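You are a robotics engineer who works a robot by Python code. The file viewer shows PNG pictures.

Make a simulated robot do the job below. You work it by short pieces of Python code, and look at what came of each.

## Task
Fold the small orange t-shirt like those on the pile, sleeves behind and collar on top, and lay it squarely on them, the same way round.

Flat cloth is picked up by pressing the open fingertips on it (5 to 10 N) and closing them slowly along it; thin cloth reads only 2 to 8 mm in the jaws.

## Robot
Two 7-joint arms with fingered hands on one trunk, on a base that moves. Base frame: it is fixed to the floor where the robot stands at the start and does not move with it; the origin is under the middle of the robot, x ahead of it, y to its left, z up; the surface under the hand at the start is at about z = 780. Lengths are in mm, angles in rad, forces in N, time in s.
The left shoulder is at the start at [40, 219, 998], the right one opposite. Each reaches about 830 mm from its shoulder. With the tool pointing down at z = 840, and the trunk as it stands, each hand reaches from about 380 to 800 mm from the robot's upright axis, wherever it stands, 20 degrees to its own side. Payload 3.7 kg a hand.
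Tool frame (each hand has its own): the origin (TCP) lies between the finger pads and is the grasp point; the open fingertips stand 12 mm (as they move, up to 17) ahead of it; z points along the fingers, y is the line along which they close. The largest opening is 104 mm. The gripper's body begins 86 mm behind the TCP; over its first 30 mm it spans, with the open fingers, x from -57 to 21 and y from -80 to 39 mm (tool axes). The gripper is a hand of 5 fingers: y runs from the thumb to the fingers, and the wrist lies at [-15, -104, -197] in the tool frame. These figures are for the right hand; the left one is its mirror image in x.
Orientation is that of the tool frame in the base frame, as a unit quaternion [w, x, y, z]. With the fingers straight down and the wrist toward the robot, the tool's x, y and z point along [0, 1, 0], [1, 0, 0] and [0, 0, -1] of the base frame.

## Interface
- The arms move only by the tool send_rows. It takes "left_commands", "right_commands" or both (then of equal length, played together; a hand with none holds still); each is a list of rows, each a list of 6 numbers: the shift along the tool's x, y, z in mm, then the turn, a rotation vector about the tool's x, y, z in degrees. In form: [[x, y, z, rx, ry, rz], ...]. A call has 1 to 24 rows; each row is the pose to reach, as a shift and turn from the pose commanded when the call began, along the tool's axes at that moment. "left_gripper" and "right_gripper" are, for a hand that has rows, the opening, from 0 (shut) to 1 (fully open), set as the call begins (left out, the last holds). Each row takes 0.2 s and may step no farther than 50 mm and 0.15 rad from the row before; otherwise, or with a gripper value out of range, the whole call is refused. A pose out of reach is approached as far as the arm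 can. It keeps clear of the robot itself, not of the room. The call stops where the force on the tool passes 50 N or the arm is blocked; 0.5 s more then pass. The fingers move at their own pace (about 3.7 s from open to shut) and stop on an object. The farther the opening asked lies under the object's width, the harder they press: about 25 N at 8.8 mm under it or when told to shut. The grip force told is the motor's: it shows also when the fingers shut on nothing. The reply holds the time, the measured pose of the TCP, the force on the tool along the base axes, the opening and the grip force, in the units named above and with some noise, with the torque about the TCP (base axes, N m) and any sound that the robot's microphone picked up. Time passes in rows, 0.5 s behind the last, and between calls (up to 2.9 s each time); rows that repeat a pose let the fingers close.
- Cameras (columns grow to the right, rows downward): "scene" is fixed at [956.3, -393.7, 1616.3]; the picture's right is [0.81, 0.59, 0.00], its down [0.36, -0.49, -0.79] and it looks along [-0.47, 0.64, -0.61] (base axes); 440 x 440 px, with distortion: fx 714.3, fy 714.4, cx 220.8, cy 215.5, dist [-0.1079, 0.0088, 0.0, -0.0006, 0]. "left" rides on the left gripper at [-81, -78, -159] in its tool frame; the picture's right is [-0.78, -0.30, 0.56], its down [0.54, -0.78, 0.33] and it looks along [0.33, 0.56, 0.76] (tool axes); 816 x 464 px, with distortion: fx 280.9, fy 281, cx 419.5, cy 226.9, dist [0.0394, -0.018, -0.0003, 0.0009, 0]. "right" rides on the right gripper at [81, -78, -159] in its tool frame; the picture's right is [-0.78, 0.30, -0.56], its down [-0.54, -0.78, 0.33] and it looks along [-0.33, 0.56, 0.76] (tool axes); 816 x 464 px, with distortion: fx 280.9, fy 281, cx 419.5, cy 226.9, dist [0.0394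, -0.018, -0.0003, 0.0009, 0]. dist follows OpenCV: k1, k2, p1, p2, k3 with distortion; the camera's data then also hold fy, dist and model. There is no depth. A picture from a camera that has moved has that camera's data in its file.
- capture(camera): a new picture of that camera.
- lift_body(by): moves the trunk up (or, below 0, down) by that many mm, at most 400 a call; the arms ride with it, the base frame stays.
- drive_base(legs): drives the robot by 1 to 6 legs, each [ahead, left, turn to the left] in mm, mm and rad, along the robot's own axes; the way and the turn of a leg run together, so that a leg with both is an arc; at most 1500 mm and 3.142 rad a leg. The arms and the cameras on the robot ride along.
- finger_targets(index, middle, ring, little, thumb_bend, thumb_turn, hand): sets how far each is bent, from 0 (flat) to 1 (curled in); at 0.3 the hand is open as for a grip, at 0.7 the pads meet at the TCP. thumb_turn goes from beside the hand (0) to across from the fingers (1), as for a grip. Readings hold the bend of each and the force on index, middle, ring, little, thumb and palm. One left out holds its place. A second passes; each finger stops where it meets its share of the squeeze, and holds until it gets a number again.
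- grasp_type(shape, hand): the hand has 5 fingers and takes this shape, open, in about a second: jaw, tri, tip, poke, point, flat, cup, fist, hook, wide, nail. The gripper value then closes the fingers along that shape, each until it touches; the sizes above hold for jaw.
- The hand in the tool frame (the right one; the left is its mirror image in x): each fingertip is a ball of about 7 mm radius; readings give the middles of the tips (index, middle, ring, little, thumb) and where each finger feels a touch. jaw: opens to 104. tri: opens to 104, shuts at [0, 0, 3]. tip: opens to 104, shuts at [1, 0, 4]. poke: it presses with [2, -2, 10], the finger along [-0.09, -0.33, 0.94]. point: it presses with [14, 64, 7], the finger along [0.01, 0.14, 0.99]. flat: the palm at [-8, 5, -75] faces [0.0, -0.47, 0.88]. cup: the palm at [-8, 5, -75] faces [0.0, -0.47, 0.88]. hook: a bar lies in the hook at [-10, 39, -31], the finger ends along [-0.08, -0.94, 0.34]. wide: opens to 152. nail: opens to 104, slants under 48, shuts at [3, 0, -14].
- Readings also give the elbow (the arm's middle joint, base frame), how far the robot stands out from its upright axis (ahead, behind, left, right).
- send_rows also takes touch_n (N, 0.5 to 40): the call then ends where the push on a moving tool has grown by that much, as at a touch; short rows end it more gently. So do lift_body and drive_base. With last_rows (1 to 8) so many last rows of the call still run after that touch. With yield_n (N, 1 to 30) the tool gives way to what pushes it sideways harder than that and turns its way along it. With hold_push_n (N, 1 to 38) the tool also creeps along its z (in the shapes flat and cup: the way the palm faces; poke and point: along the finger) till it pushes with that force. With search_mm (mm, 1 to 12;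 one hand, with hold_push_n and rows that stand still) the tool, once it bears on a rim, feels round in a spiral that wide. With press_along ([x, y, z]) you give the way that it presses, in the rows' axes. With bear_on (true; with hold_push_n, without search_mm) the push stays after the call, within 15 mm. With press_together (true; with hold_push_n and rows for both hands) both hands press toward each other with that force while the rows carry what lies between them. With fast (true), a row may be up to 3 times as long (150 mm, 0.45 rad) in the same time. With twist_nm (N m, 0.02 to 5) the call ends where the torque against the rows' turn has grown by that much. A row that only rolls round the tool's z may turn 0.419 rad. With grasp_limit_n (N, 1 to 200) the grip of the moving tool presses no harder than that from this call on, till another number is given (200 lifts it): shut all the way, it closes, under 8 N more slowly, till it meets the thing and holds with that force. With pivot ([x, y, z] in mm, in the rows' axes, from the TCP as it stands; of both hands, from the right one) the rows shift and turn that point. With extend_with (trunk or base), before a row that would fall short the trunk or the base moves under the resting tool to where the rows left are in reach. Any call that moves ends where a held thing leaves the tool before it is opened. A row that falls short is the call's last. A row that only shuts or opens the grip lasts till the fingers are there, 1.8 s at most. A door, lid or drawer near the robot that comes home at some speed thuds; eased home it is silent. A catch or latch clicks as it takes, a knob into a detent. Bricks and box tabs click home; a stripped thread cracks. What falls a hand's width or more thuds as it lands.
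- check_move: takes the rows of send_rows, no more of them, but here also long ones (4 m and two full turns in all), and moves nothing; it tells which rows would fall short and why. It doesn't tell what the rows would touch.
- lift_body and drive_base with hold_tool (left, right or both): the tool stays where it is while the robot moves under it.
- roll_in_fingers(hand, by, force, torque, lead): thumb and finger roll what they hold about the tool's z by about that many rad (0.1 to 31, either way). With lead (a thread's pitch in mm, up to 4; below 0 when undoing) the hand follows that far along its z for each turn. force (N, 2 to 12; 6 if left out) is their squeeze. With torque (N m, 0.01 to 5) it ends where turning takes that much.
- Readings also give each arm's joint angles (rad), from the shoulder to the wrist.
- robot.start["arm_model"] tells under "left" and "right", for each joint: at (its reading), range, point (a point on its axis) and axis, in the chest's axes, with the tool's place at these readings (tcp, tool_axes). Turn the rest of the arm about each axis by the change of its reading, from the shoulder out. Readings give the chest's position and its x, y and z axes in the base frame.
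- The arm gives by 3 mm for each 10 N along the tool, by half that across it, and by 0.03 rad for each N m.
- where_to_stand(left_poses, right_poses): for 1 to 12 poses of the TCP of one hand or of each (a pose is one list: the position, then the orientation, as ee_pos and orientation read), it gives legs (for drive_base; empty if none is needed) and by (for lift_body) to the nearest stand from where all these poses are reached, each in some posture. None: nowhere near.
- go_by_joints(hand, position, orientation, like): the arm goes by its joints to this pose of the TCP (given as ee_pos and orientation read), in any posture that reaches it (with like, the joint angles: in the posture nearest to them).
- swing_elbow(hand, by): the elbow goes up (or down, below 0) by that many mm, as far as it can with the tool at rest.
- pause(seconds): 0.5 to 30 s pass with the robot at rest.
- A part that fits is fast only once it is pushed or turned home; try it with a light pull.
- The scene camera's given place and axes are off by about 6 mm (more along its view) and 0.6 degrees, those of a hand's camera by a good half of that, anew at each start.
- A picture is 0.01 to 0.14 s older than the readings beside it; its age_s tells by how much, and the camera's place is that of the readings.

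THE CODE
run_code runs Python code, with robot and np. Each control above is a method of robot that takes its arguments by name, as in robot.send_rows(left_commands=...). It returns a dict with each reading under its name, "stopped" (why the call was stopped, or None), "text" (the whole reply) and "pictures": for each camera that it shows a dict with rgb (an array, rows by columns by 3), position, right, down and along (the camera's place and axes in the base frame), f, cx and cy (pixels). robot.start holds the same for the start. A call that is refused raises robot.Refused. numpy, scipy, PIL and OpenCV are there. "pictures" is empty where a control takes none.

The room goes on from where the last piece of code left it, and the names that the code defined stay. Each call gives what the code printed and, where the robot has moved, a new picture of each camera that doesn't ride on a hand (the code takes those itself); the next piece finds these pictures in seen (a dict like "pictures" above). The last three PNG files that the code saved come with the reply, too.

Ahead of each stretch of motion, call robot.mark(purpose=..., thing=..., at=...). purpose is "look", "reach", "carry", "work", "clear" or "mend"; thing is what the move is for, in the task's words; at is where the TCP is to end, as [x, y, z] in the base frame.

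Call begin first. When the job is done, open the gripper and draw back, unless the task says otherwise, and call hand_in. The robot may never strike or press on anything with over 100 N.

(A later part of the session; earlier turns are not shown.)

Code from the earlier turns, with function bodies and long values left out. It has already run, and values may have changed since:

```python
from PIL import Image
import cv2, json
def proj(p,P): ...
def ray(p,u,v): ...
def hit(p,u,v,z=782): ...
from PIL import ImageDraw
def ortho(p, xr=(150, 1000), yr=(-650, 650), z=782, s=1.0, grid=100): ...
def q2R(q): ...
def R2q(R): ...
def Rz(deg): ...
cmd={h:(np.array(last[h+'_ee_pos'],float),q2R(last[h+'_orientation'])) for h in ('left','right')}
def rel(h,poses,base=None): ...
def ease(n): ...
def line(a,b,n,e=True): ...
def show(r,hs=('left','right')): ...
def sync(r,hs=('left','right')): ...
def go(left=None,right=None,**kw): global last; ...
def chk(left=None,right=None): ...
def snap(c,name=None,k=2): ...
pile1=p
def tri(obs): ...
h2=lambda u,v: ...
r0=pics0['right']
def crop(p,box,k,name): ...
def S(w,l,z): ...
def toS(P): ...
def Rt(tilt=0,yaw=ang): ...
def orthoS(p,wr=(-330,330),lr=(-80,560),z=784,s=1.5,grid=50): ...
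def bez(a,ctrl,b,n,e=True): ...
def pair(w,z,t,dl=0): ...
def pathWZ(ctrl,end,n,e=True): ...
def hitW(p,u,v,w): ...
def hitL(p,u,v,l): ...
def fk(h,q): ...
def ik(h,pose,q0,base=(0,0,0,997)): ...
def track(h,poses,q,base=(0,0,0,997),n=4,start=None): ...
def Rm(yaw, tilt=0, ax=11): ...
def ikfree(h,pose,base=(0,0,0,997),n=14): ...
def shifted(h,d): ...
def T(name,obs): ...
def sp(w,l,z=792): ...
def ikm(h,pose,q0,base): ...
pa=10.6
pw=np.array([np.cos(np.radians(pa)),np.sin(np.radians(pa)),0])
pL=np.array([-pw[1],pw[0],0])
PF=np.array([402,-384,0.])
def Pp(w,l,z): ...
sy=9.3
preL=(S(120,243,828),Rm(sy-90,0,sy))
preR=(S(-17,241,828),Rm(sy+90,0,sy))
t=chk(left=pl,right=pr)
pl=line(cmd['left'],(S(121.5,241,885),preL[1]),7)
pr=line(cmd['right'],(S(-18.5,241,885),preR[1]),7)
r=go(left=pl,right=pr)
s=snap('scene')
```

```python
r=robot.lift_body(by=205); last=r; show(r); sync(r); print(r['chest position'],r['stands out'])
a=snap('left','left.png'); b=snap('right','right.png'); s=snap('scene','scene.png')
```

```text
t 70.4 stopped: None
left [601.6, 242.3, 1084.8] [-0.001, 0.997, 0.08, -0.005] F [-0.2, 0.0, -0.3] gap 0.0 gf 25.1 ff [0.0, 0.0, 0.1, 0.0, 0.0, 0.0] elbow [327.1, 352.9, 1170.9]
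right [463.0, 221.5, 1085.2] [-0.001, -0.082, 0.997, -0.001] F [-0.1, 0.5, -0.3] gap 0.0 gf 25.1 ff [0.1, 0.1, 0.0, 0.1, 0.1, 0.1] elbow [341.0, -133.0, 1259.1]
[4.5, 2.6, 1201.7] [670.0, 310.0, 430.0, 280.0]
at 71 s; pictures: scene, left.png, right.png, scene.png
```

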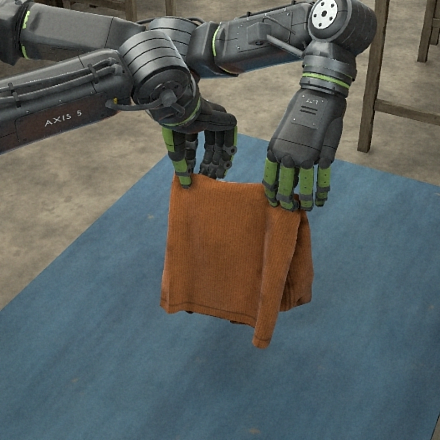

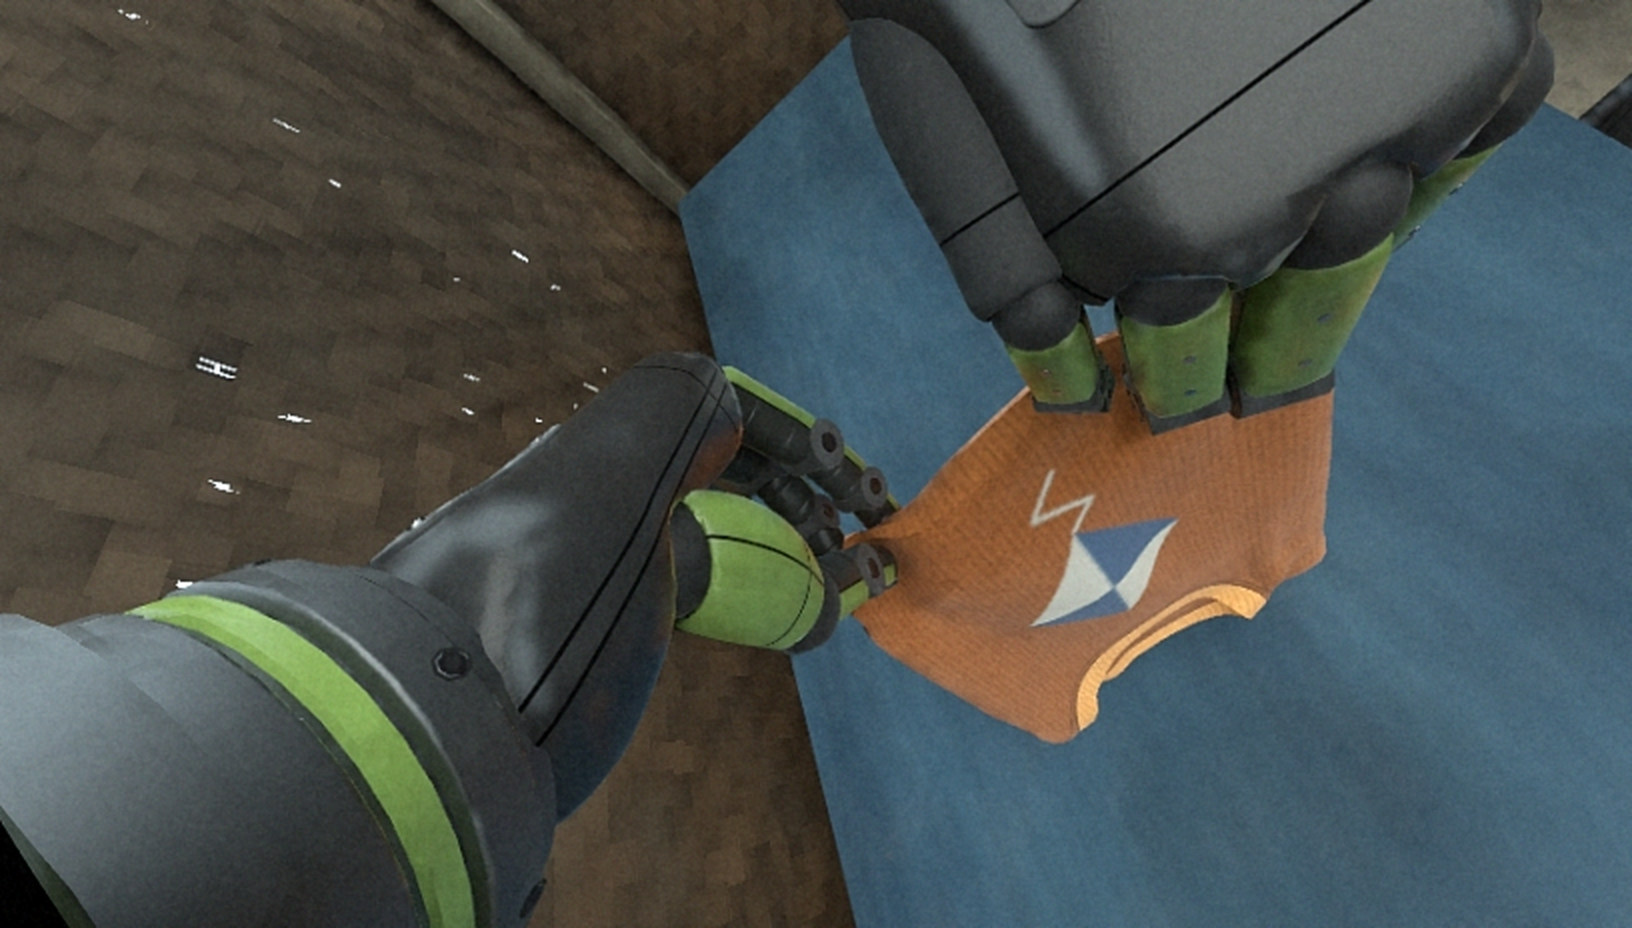

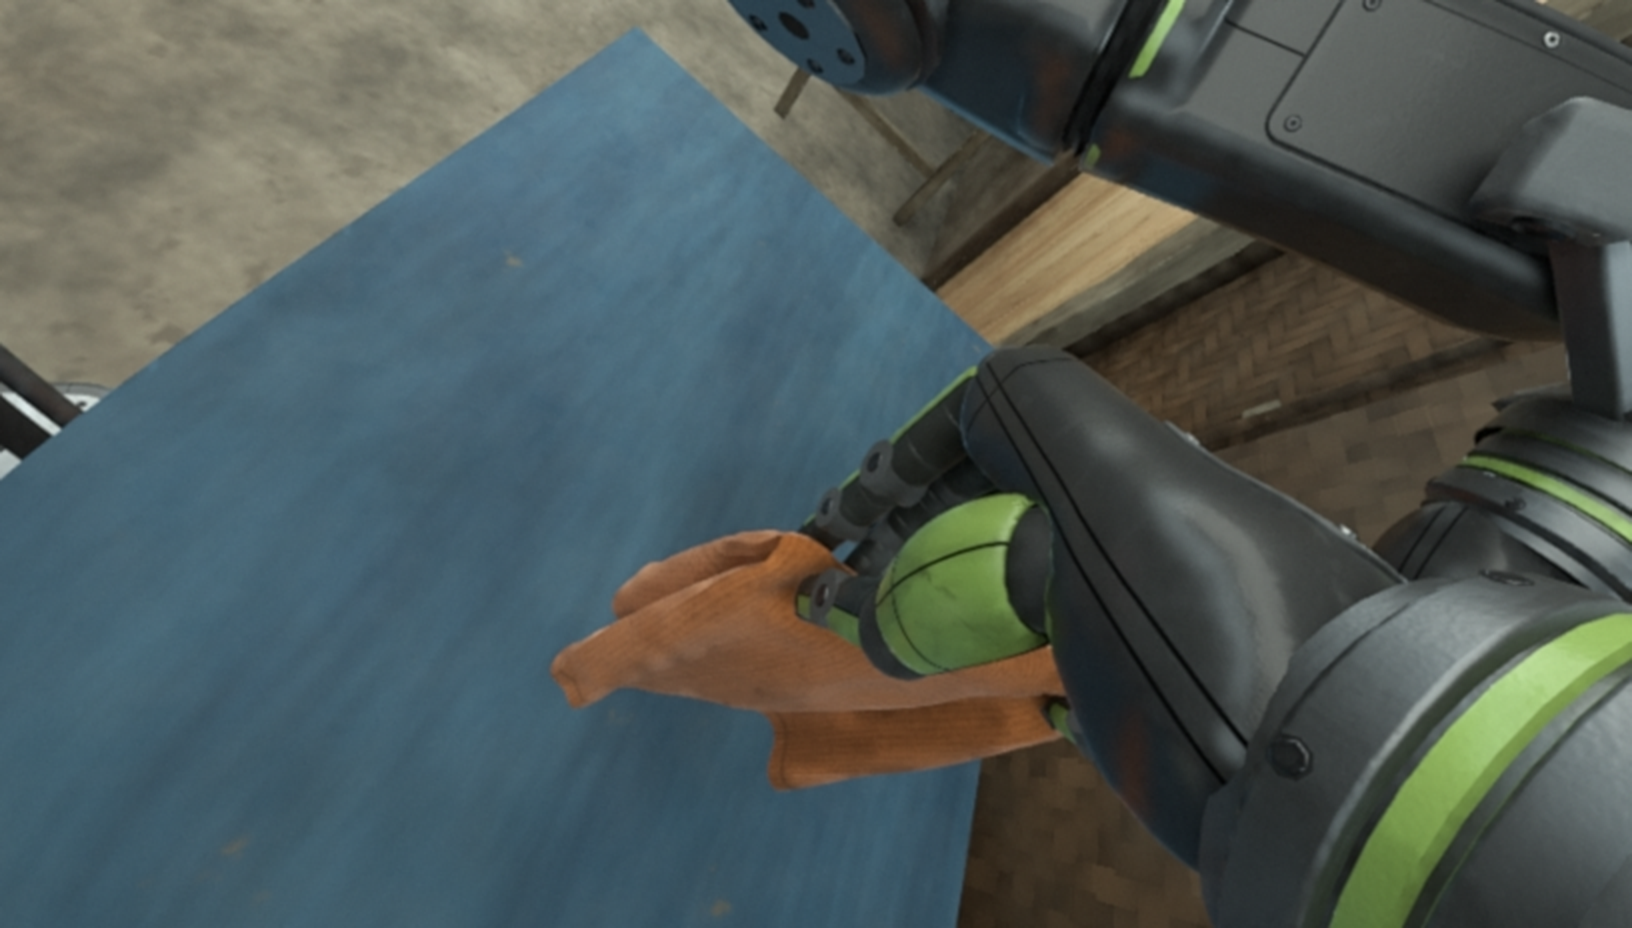

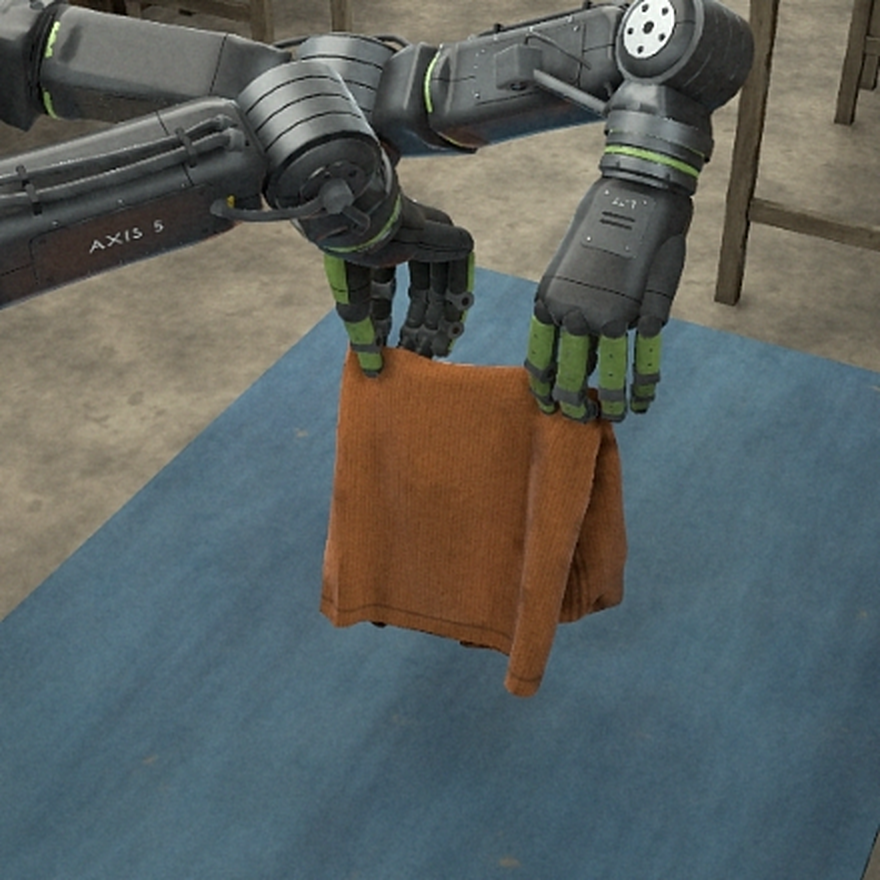

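```python
hang=(a,b,s)
T('hem far corner',[(b,*h2(778,788)),(s,*h2(520,695))])
T('hem crease',[(b,*h2(768,713)),(s,*h2(508,650))])
T('hem near corner',[(b,*h2(552,668)),(s,*h2(320,608))])
T('hem near corner2',[(b,*h2(578,707)),(s,*h2(338,626))])
T('far shoulder',[(a,*h2(1058,742)),(s,*h2(618,604))])
T('near shoulder',[(a,*h2(1322,558)),(b,*h2(614,605))])
crop(s,(140,160,340,360),5,'a.png'); crop(b,(260,240,560,410),4,'b.png'); crop(a,(400,150,700,390),4,'c.png')
```

```text
hem far corner [113.9 191.5 859.2] [array([-0. ,  0.1]), array([ 0.1, -0. ])]
hem crease [ 87.4 228.9 858.1] [array([-0.6,  0.4]), array([ 0.6, -0.4])]
hem near corner [-54.1 198.8 861.8] [array([-1.1,  0.4]), array([ 0.8, -0.2])]
hem near corner2 [-30.6 186.3 865.2] [array([-1.1,  0.5]), array([ 0.8, -0.3])]
far shoulder [141.1 304.9 862.4] [array([-0.2,  0.3]), array([-0.2,  0. ])]
near shoulder [-35.  259.2 806. ] [array([-3.2, -0.6]), array([-0.6, -2. ])]
at 71 s; pictures: a.png, b.png, c.png
```

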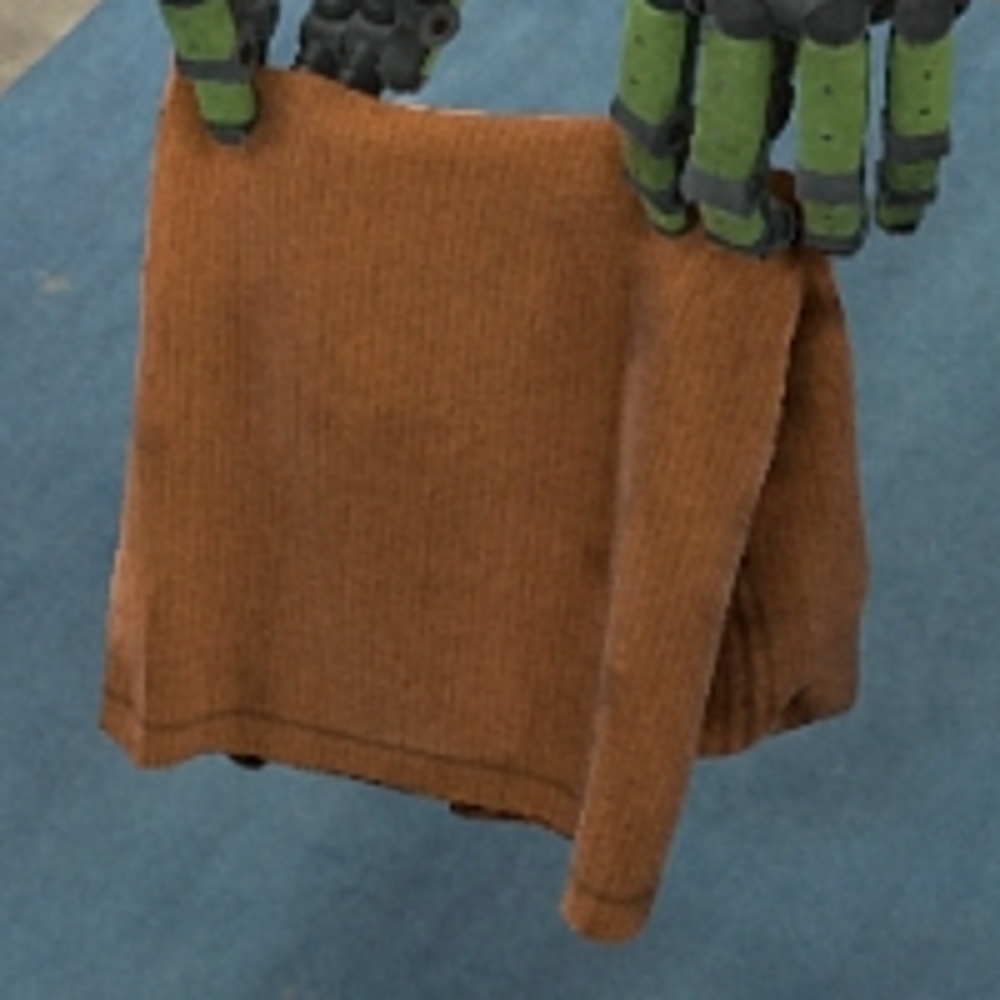

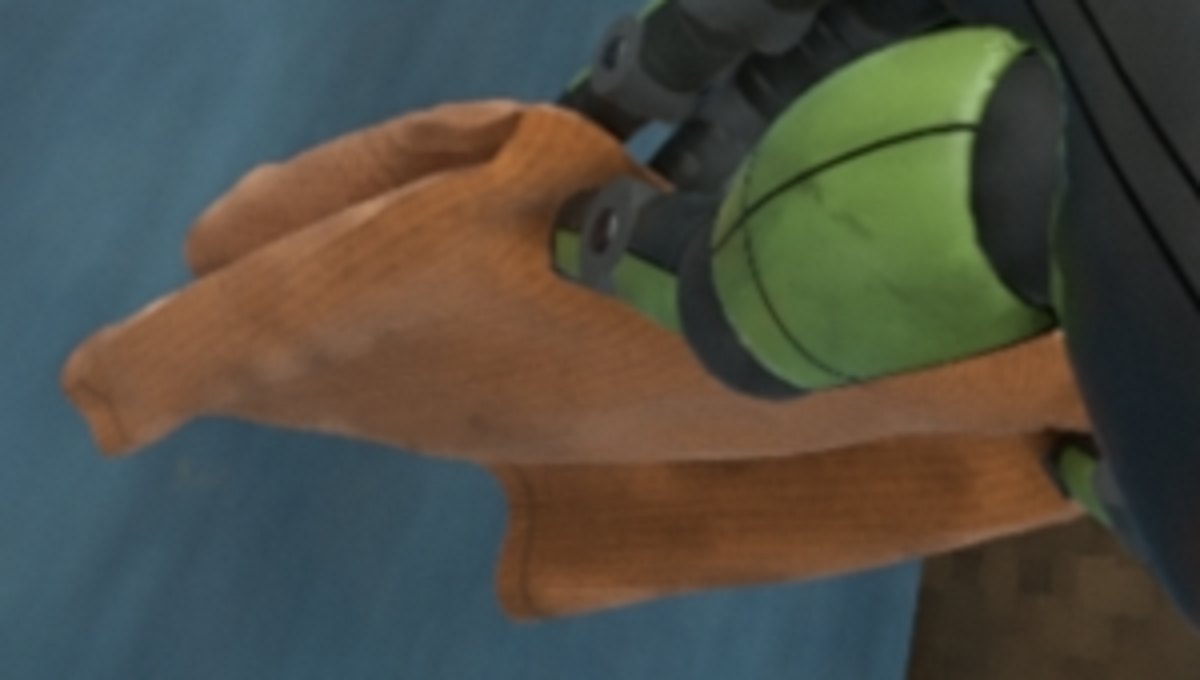

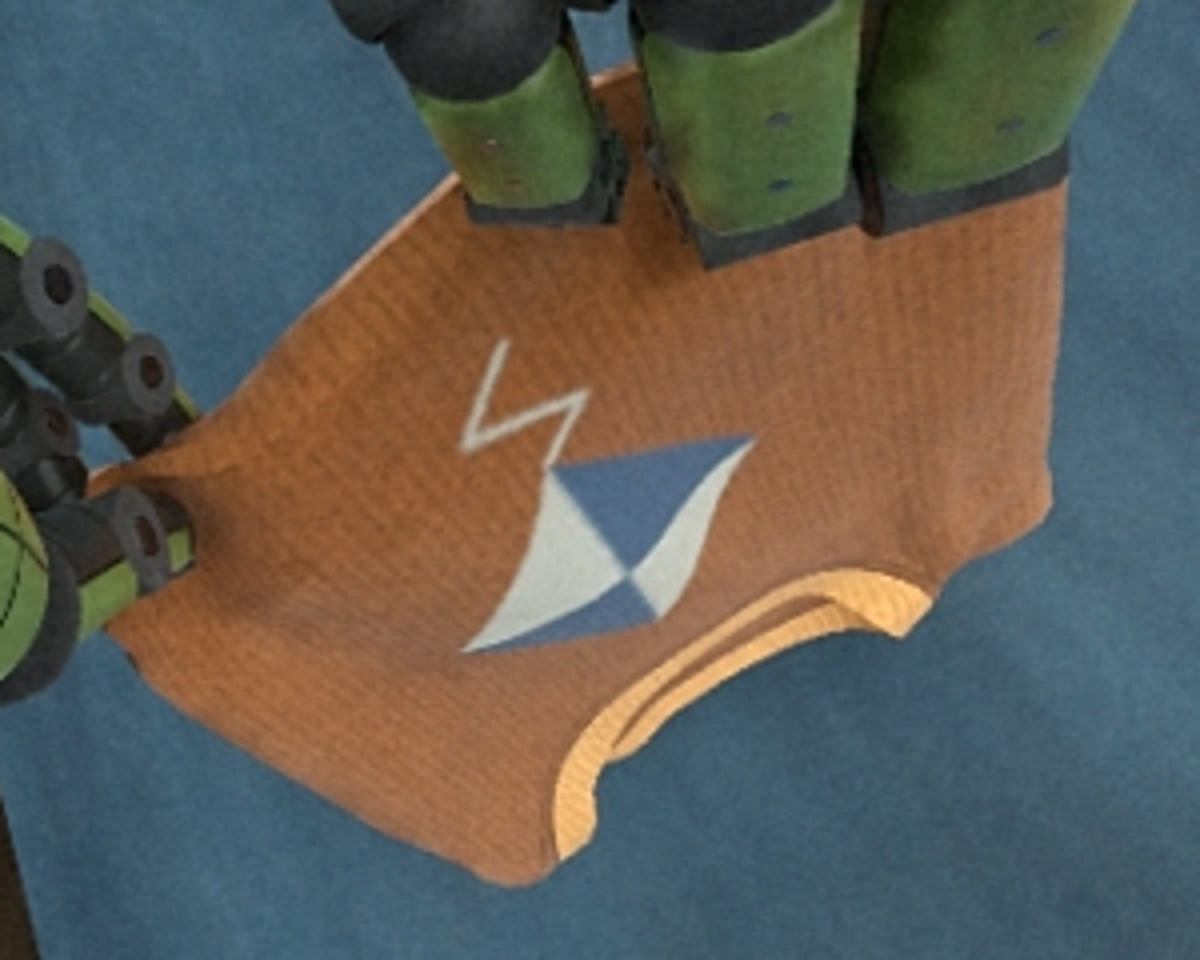

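```python
def pp(l,z,t,w0=0): return (Pp(w0+70,l,z),Rm(pa-90,t,pa)),(Pp(w0-70,l,z),Rm(pa+90,t,pa))
D=np.array([-65,-295,0.])
st=pp(335,1048,22)
stL=(st[0][0]-D,st[0][1]); stR=(st[1][0]-D,st[1][1]); print(stL[0],stR[0])
pl=line(cmd['left'],stL,8); pr=line(cmd['right'],stR,8)
fut=[pp(l,z,t) for l,z,t in [(270,1005,24),(200,962,26),(130,920,28),(60,877,30),(0,842,30)]]
print(chk(left=pl+[(f[0][0]-D,f[0][1]) for f in fut],right=pr+[(f[1][0]-D,f[1][1]) for f in fut]))
```

```text
[ 474.18177199  253.15993651 1048.        ] [ 336.5708231   227.40674742 1048.        ]
every row is in reach
left fingertips at the last pose, as now bent (base frame): [[524.0, -83.0, 835.0], [546.0, -75.0, 837.0], [564.0, -71.0, 842.0], [579.0, -76.0, 852.0], [530.0, -70.0, 843.0]]
right fingertips at the last pose, as now bent (base frame): [[389.0, -98.0, 840.0], [409.0, -95.0, 840.0], [424.0, -96.0, 843.0], [440.0, -99.0, 854.0], [399.0, -112.0, 832.0]]
at 71 s; pictures: scene
```

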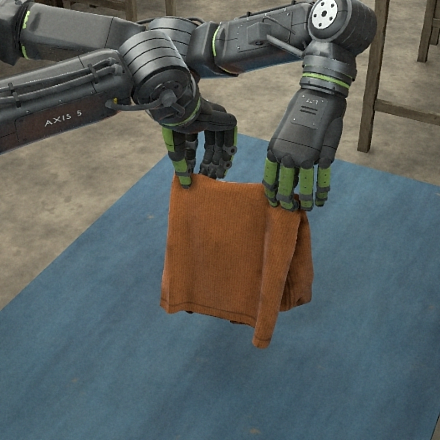

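```python
r=go(left=pl,right=pr); show(r)
s=snap('scene','scene.png')
if not r['stopped']:
    r=robot.drive_base(legs=[[-64,-295,0]]); last=r; show(r); sync(r); print(r['robot x, y, heading'],r['chest position'],r['right_joint angles'],r['left_joint angles'])
a=snap('left','left.png'); b=snap('right','right.png')
```

```text
t 74.1 stopped: None
left [472.7, 251.6, 1048.9] [-0.189, 0.977, 0.093, -0.017] F [-0.6, 0.9, -1.5] gap 0.0 gf 24.9 ff [0.0, 0.0, 0.1, 0.0, 0.0, 0.0] elbow [266.9, 436.0, 1150.1]
right [334.0, 226.7, 1048.7] [-0.021, -0.089, 0.977, 0.191] F [0.0, 0.0, 0.4] gap 0.0 gf 24.8 ff [0.0, 0.1, 0.1, 0.0, 0.0, 0.0] elbow [357.0, -233.1, 1217.0]
t 77.7 stopped: None
left [409.2, -42.4, 1049.2] [-0.19, 0.977, 0.092, -0.017] F [-0.5, 0.7, -1.6] gap 0.0 gf 25.0 ff [0.1, 0.0, 0.0, 0.0, 0.0, 0.0] elbow [203.0, 141.8, 1150.1]
right [271.3, -67.8, 1048.5] [-0.019, -0.09, 0.977, 0.19] F [0.2, 0.3, 0.2] gap 0.0 gf 25.4 ff [0.0, 0.1, 0.1, 0.1, 0.0, 0.0] elbow [292.8, -526.0, 1215.7]
[-66.6, -291.7, -0.001] [-60.4, -292.3, 1201.8] [1.62, 0.105, -1.651, 1.677, 1.955, -0.492, -0.401] [1.29, 0.799, -0.92, 1.628, 1.543, -1.806, -0.607]
at 80 s; pictures: scene, scene.png, left.png, right.png
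```

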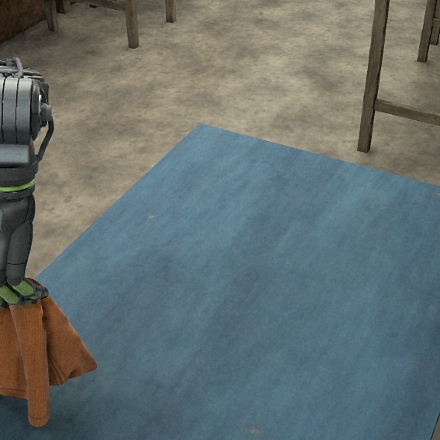

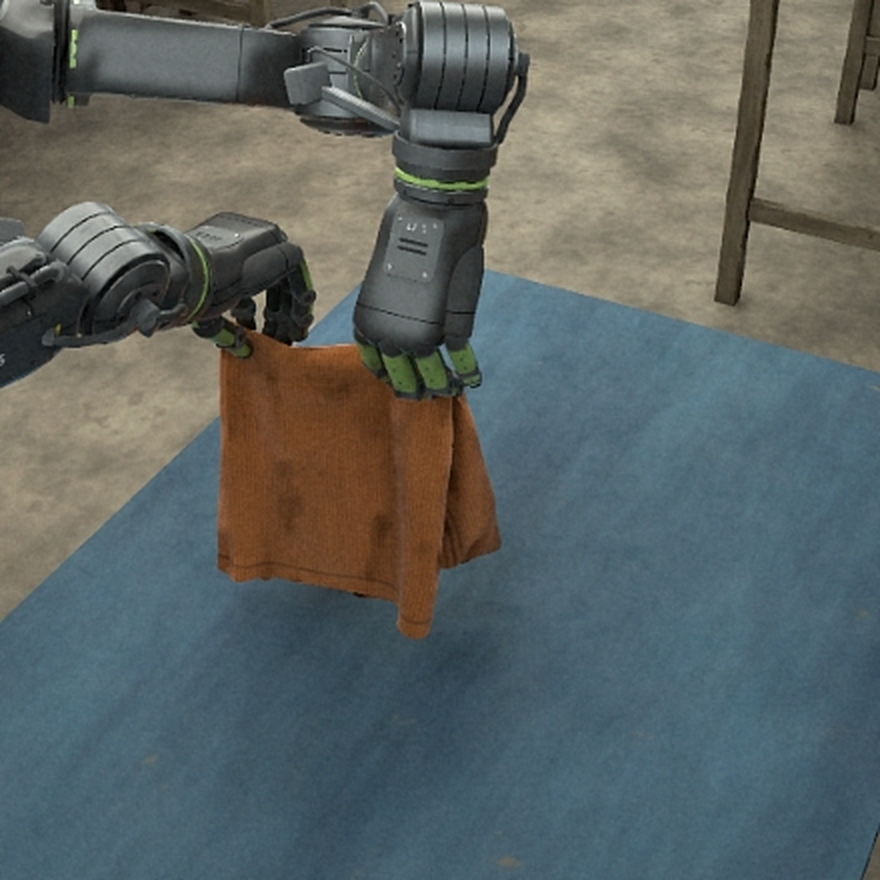

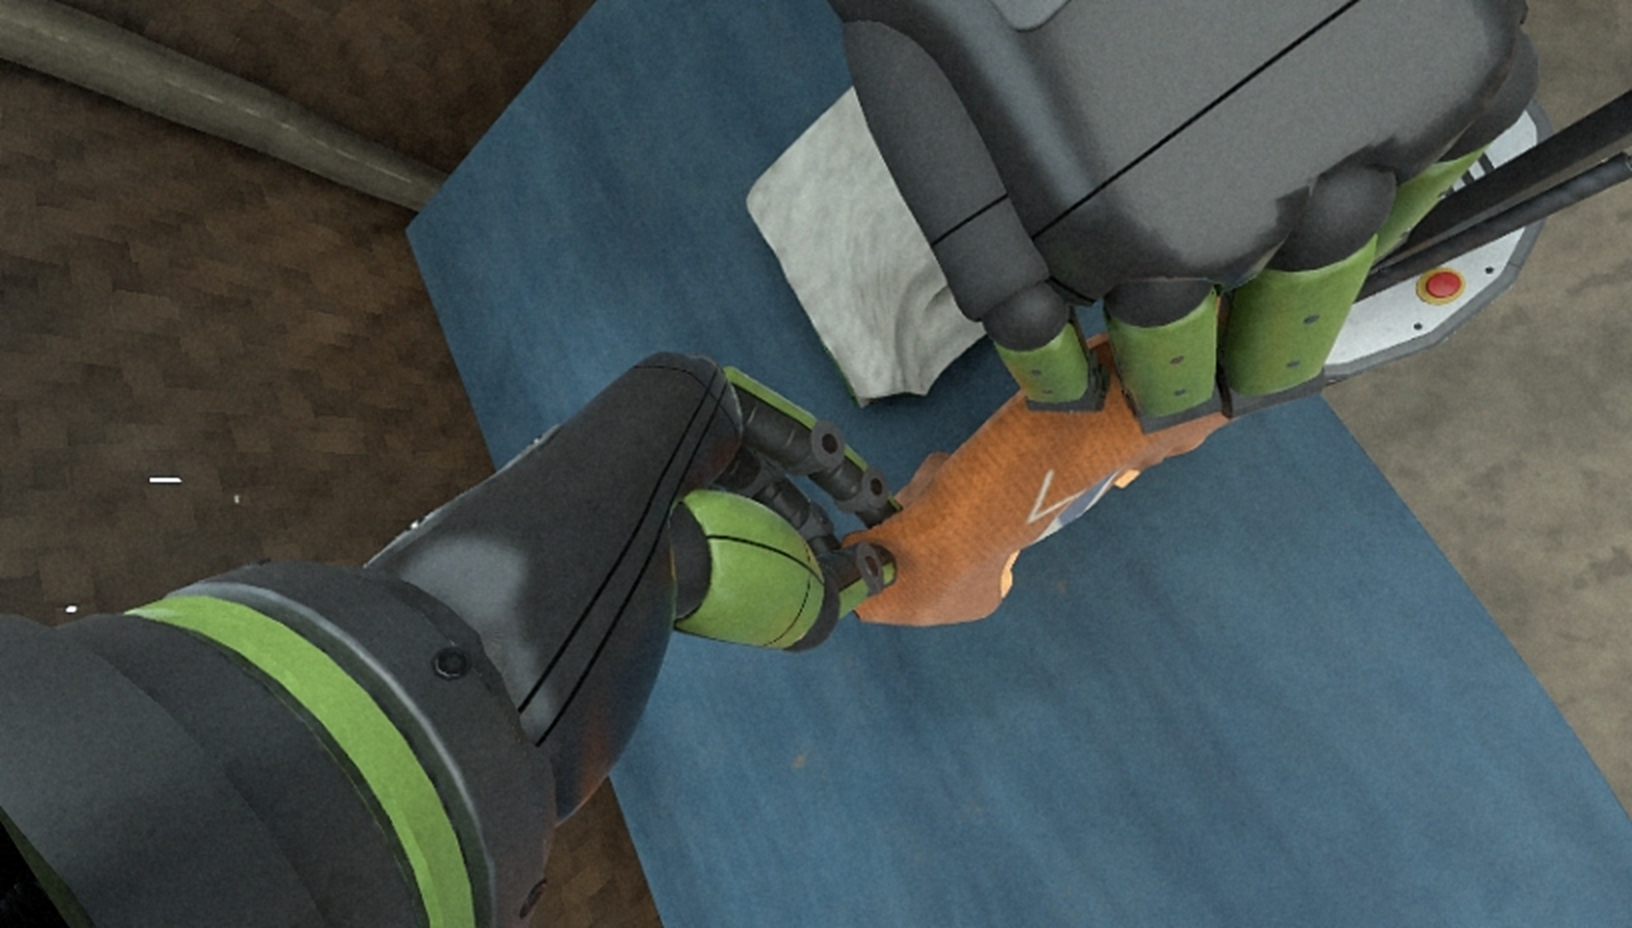

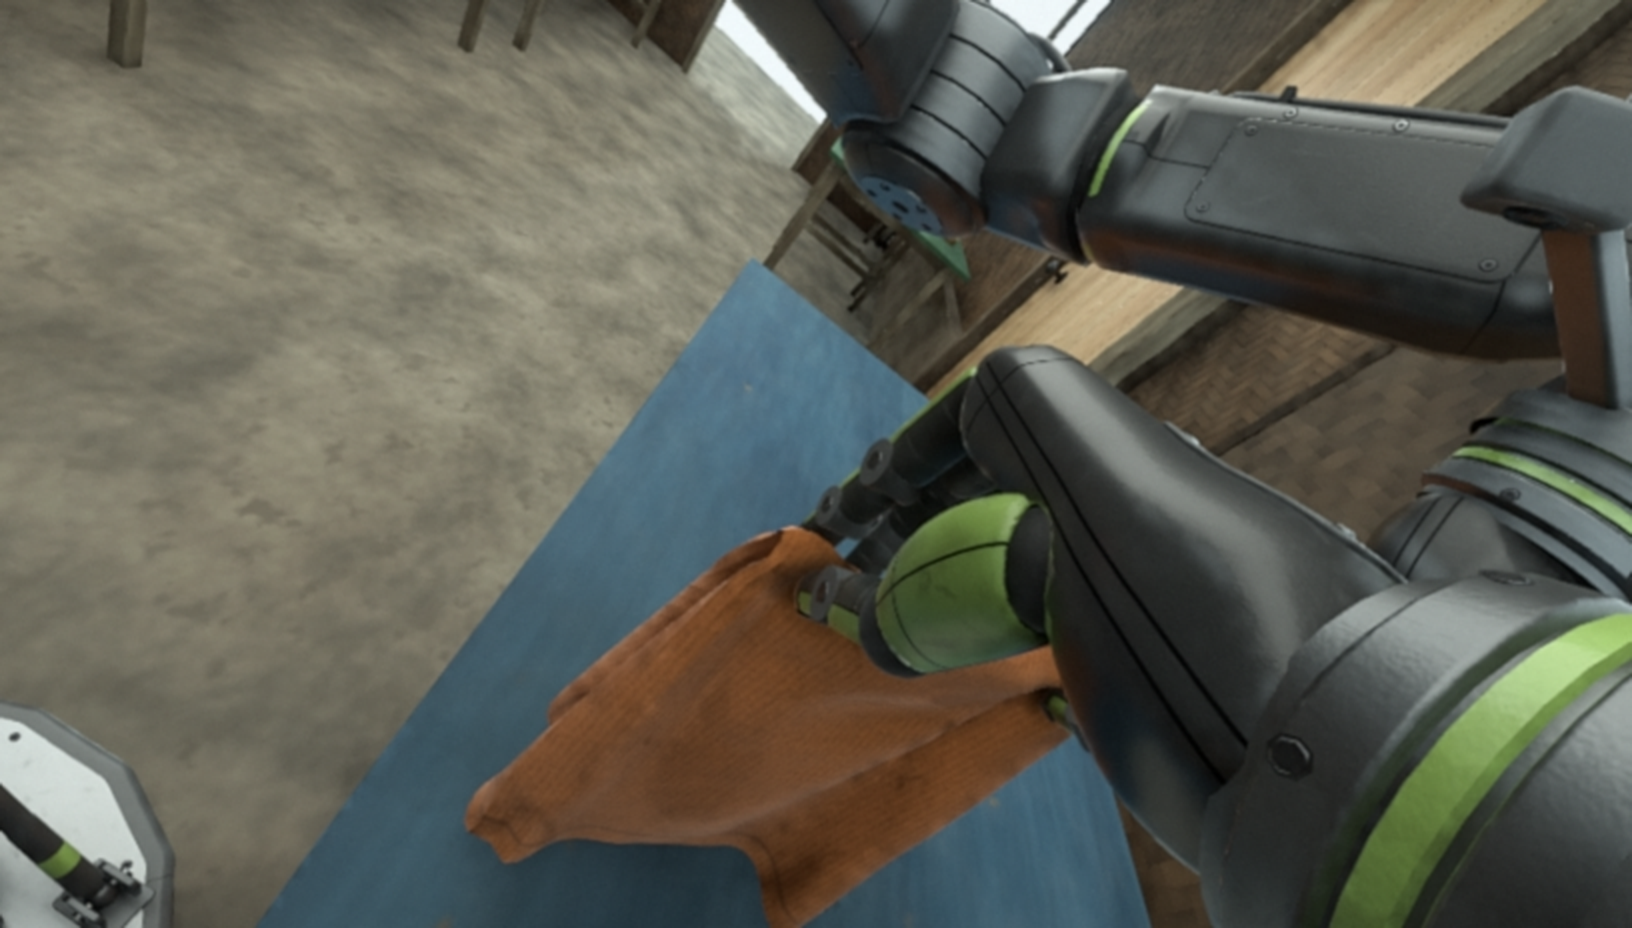

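```python
def toP(X): d=np.asarray(X)-PF; return np.array([d@pw,d@pL,X[2]]).round(1)
def orthoP(p,wr=(-160,160),lr=(-60,340),z=817,s=2.5,grid=20):
    ws=np.arange(wr[1],wr[0],-1/s); ls=np.arange(lr[1],lr[0],-1/s)
    W,L=np.meshgrid(ws,ls,indexing='ij')
    P=PF+W[...,None]*pw+L[...,None]*pL+np.array([0,0,z])
    uv=np.nan_to_num(proj(p,P),nan=-100).astype(np.float32)
    im=Image.fromarray(cv2.remap(p['rgb'],uv[...,0],uv[...,1],cv2.INTER_CUBIC))
    d=ImageDraw.Draw(im,'RGBA')
    for x in range(int(np.ceil(wr[0]/grid)*grid),wr[1],grid):
        d.line([(0,(wr[1]-x)*s),(im.width,(wr[1]-x)*s)],fill=(255,255,255,50)); d.text((2,(wr[1]-x)*s),str(x),fill=(255,255,0,255))
    for y in range(int(np.ceil(lr[0]/grid)*grid),lr[1],grid):
        d.line([((lr[1]-y)*s,0),((lr[1]-y)*s,im.height)],fill=(255,255,255,50)); d.text(((lr[1]-y)*s+2,2),str(y),fill=(255,255,0,255))
    return im
orthoP(pile1).save('a.png'); orthoP(a).save('b.png')
s=snap('scene')
for nm,obs in (('collar tip',[(a,*h2(925,396)),(pile1,*h2(302,437)),(r0,*h2(751,882))]),('fold corner',[(a,*h2(748,200)),(pile1,*h2(728,510)),(r0,*h2(1020,840))]),('hem far',[(b,*h2(785,926)),(s,38,426)]),('far shoulder',[(a,*h2(985,618)),(s,96,368)])):
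    X,e=tri(obs); print(nm,toP(X),e)
```

```text
collar tip [ 54.9 244.4 811.6] [array([ 2.1, -1.4]), array([-0.5, -1.5]), array([ 1.1, -2.7])]
fold corner [ 96.   12.4 818. ] [array([ 0.4, -1.7]), array([-0.7, -0.6]), array([-0.3, -1.4])]
hem far [ 76.4 302.9 820.9] [array([0., 0.]), array([ 0.1, -0. ])]
far shoulder [101.  404.7 840.8] [array([-0.2,  3.5]), array([-2.7,  1.8])]
at 81 s; pictures: a.png, b.png
```

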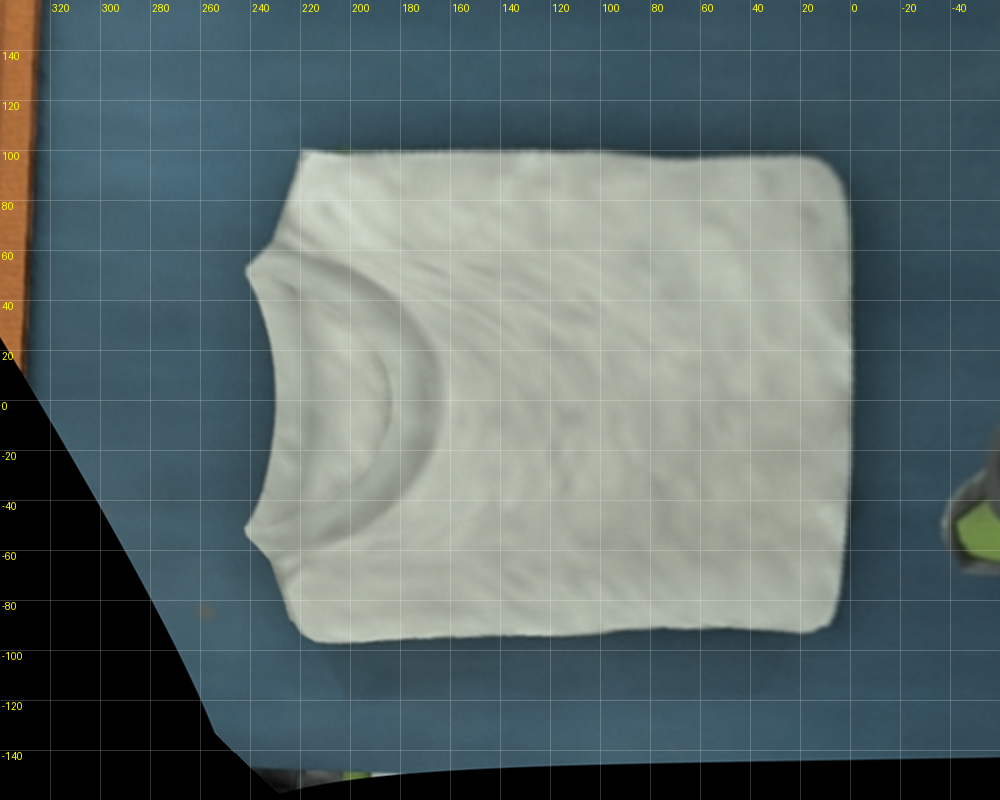

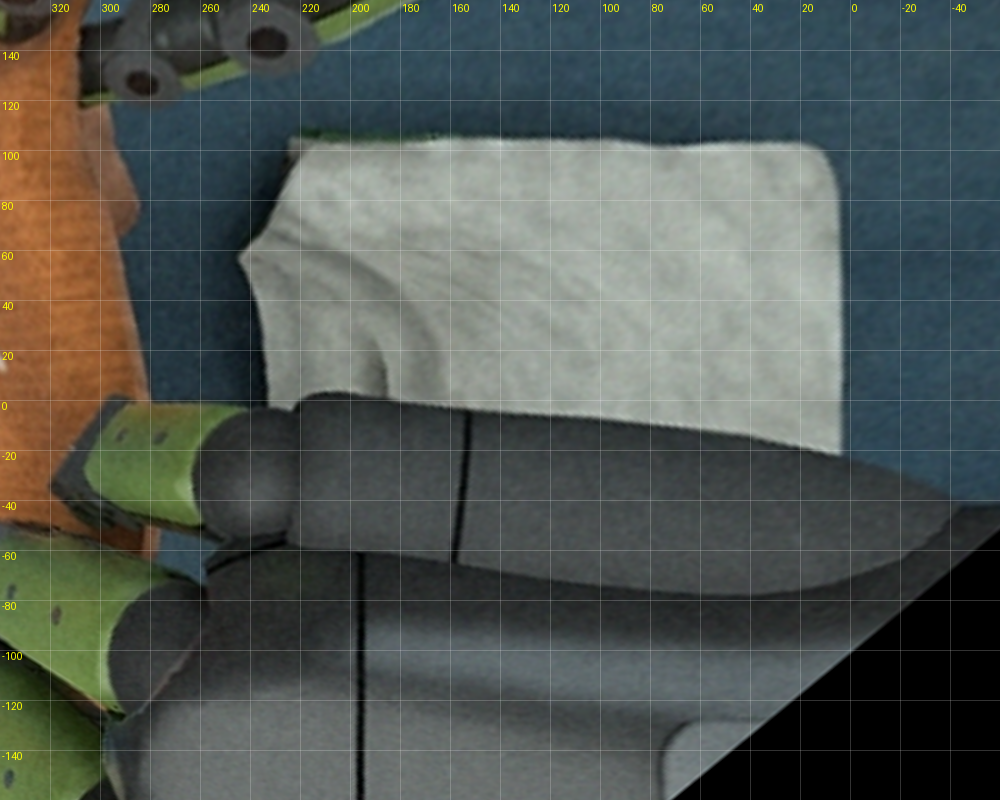

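```python
def pathP(ctrl,end,n,w0=2):
    b=pp(*end,w0=w0)
    return [bez(cmd[h],[pp(l,z,0,w0)[i][0] for l,z in ctrl],b[i],n) for i,h in enumerate(('left','right'))]
pl,pr=pathP([(250,1022),(200,965)],(110,905,28),16)
t=chk(left=pl,right=pr); print(t)
if t.startswith('every'):
    r=go(left=pl,right=pr); show(r); print(toP(r['left_ee_pos']),toP(r['right_ee_pos']))
    a=snap('left','left.png'); b=snap('right','right.png'); orthoP(a,z=835).save('a.png')
```

```text
every row is in reach
left fingertips at the last pose, as now bent (base frame): [[440.0, -269.0, 898.0], [464.0, -260.0, 901.0], [480.0, -257.0, 904.0], [495.0, -262.0, 914.0], [447.0, -257.0, 905.0]]
right fingertips at the last pose, as now bent (base frame): [[307.0, -283.0, 903.0], [328.0, -279.0, 902.0], [342.0, -282.0, 906.0], [358.0, -284.0, 917.0], [318.0, -298.0, 896.0]]
t 84.8 stopped: None
left [452.5, -262.2, 904.6] [-0.24, 0.966, 0.088, -0.02] F [-1.5, 0.8, -1.7] gap 0.0 gf 25.4 ff [0.0, 0.0, 0.0, 0.0, 0.0, 0.0] elbow [273.9, -37.0, 1097.0]
right [314.6, -290.0, 905.5] [-0.02, -0.09, 0.966, 0.242] F [1.1, 0.4, 0.1] gap 0.0 gf 25.3 ff [0.0, 0.0, 0.0, 0.1, 0.0, 0.0] elbow [194.3, -706.8, 1078.0]
[ 72.  110.4 904.6] [-68.6 108.5 905.5]
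at 85 s; pictures: scene, left.png, right.png, a.png
```

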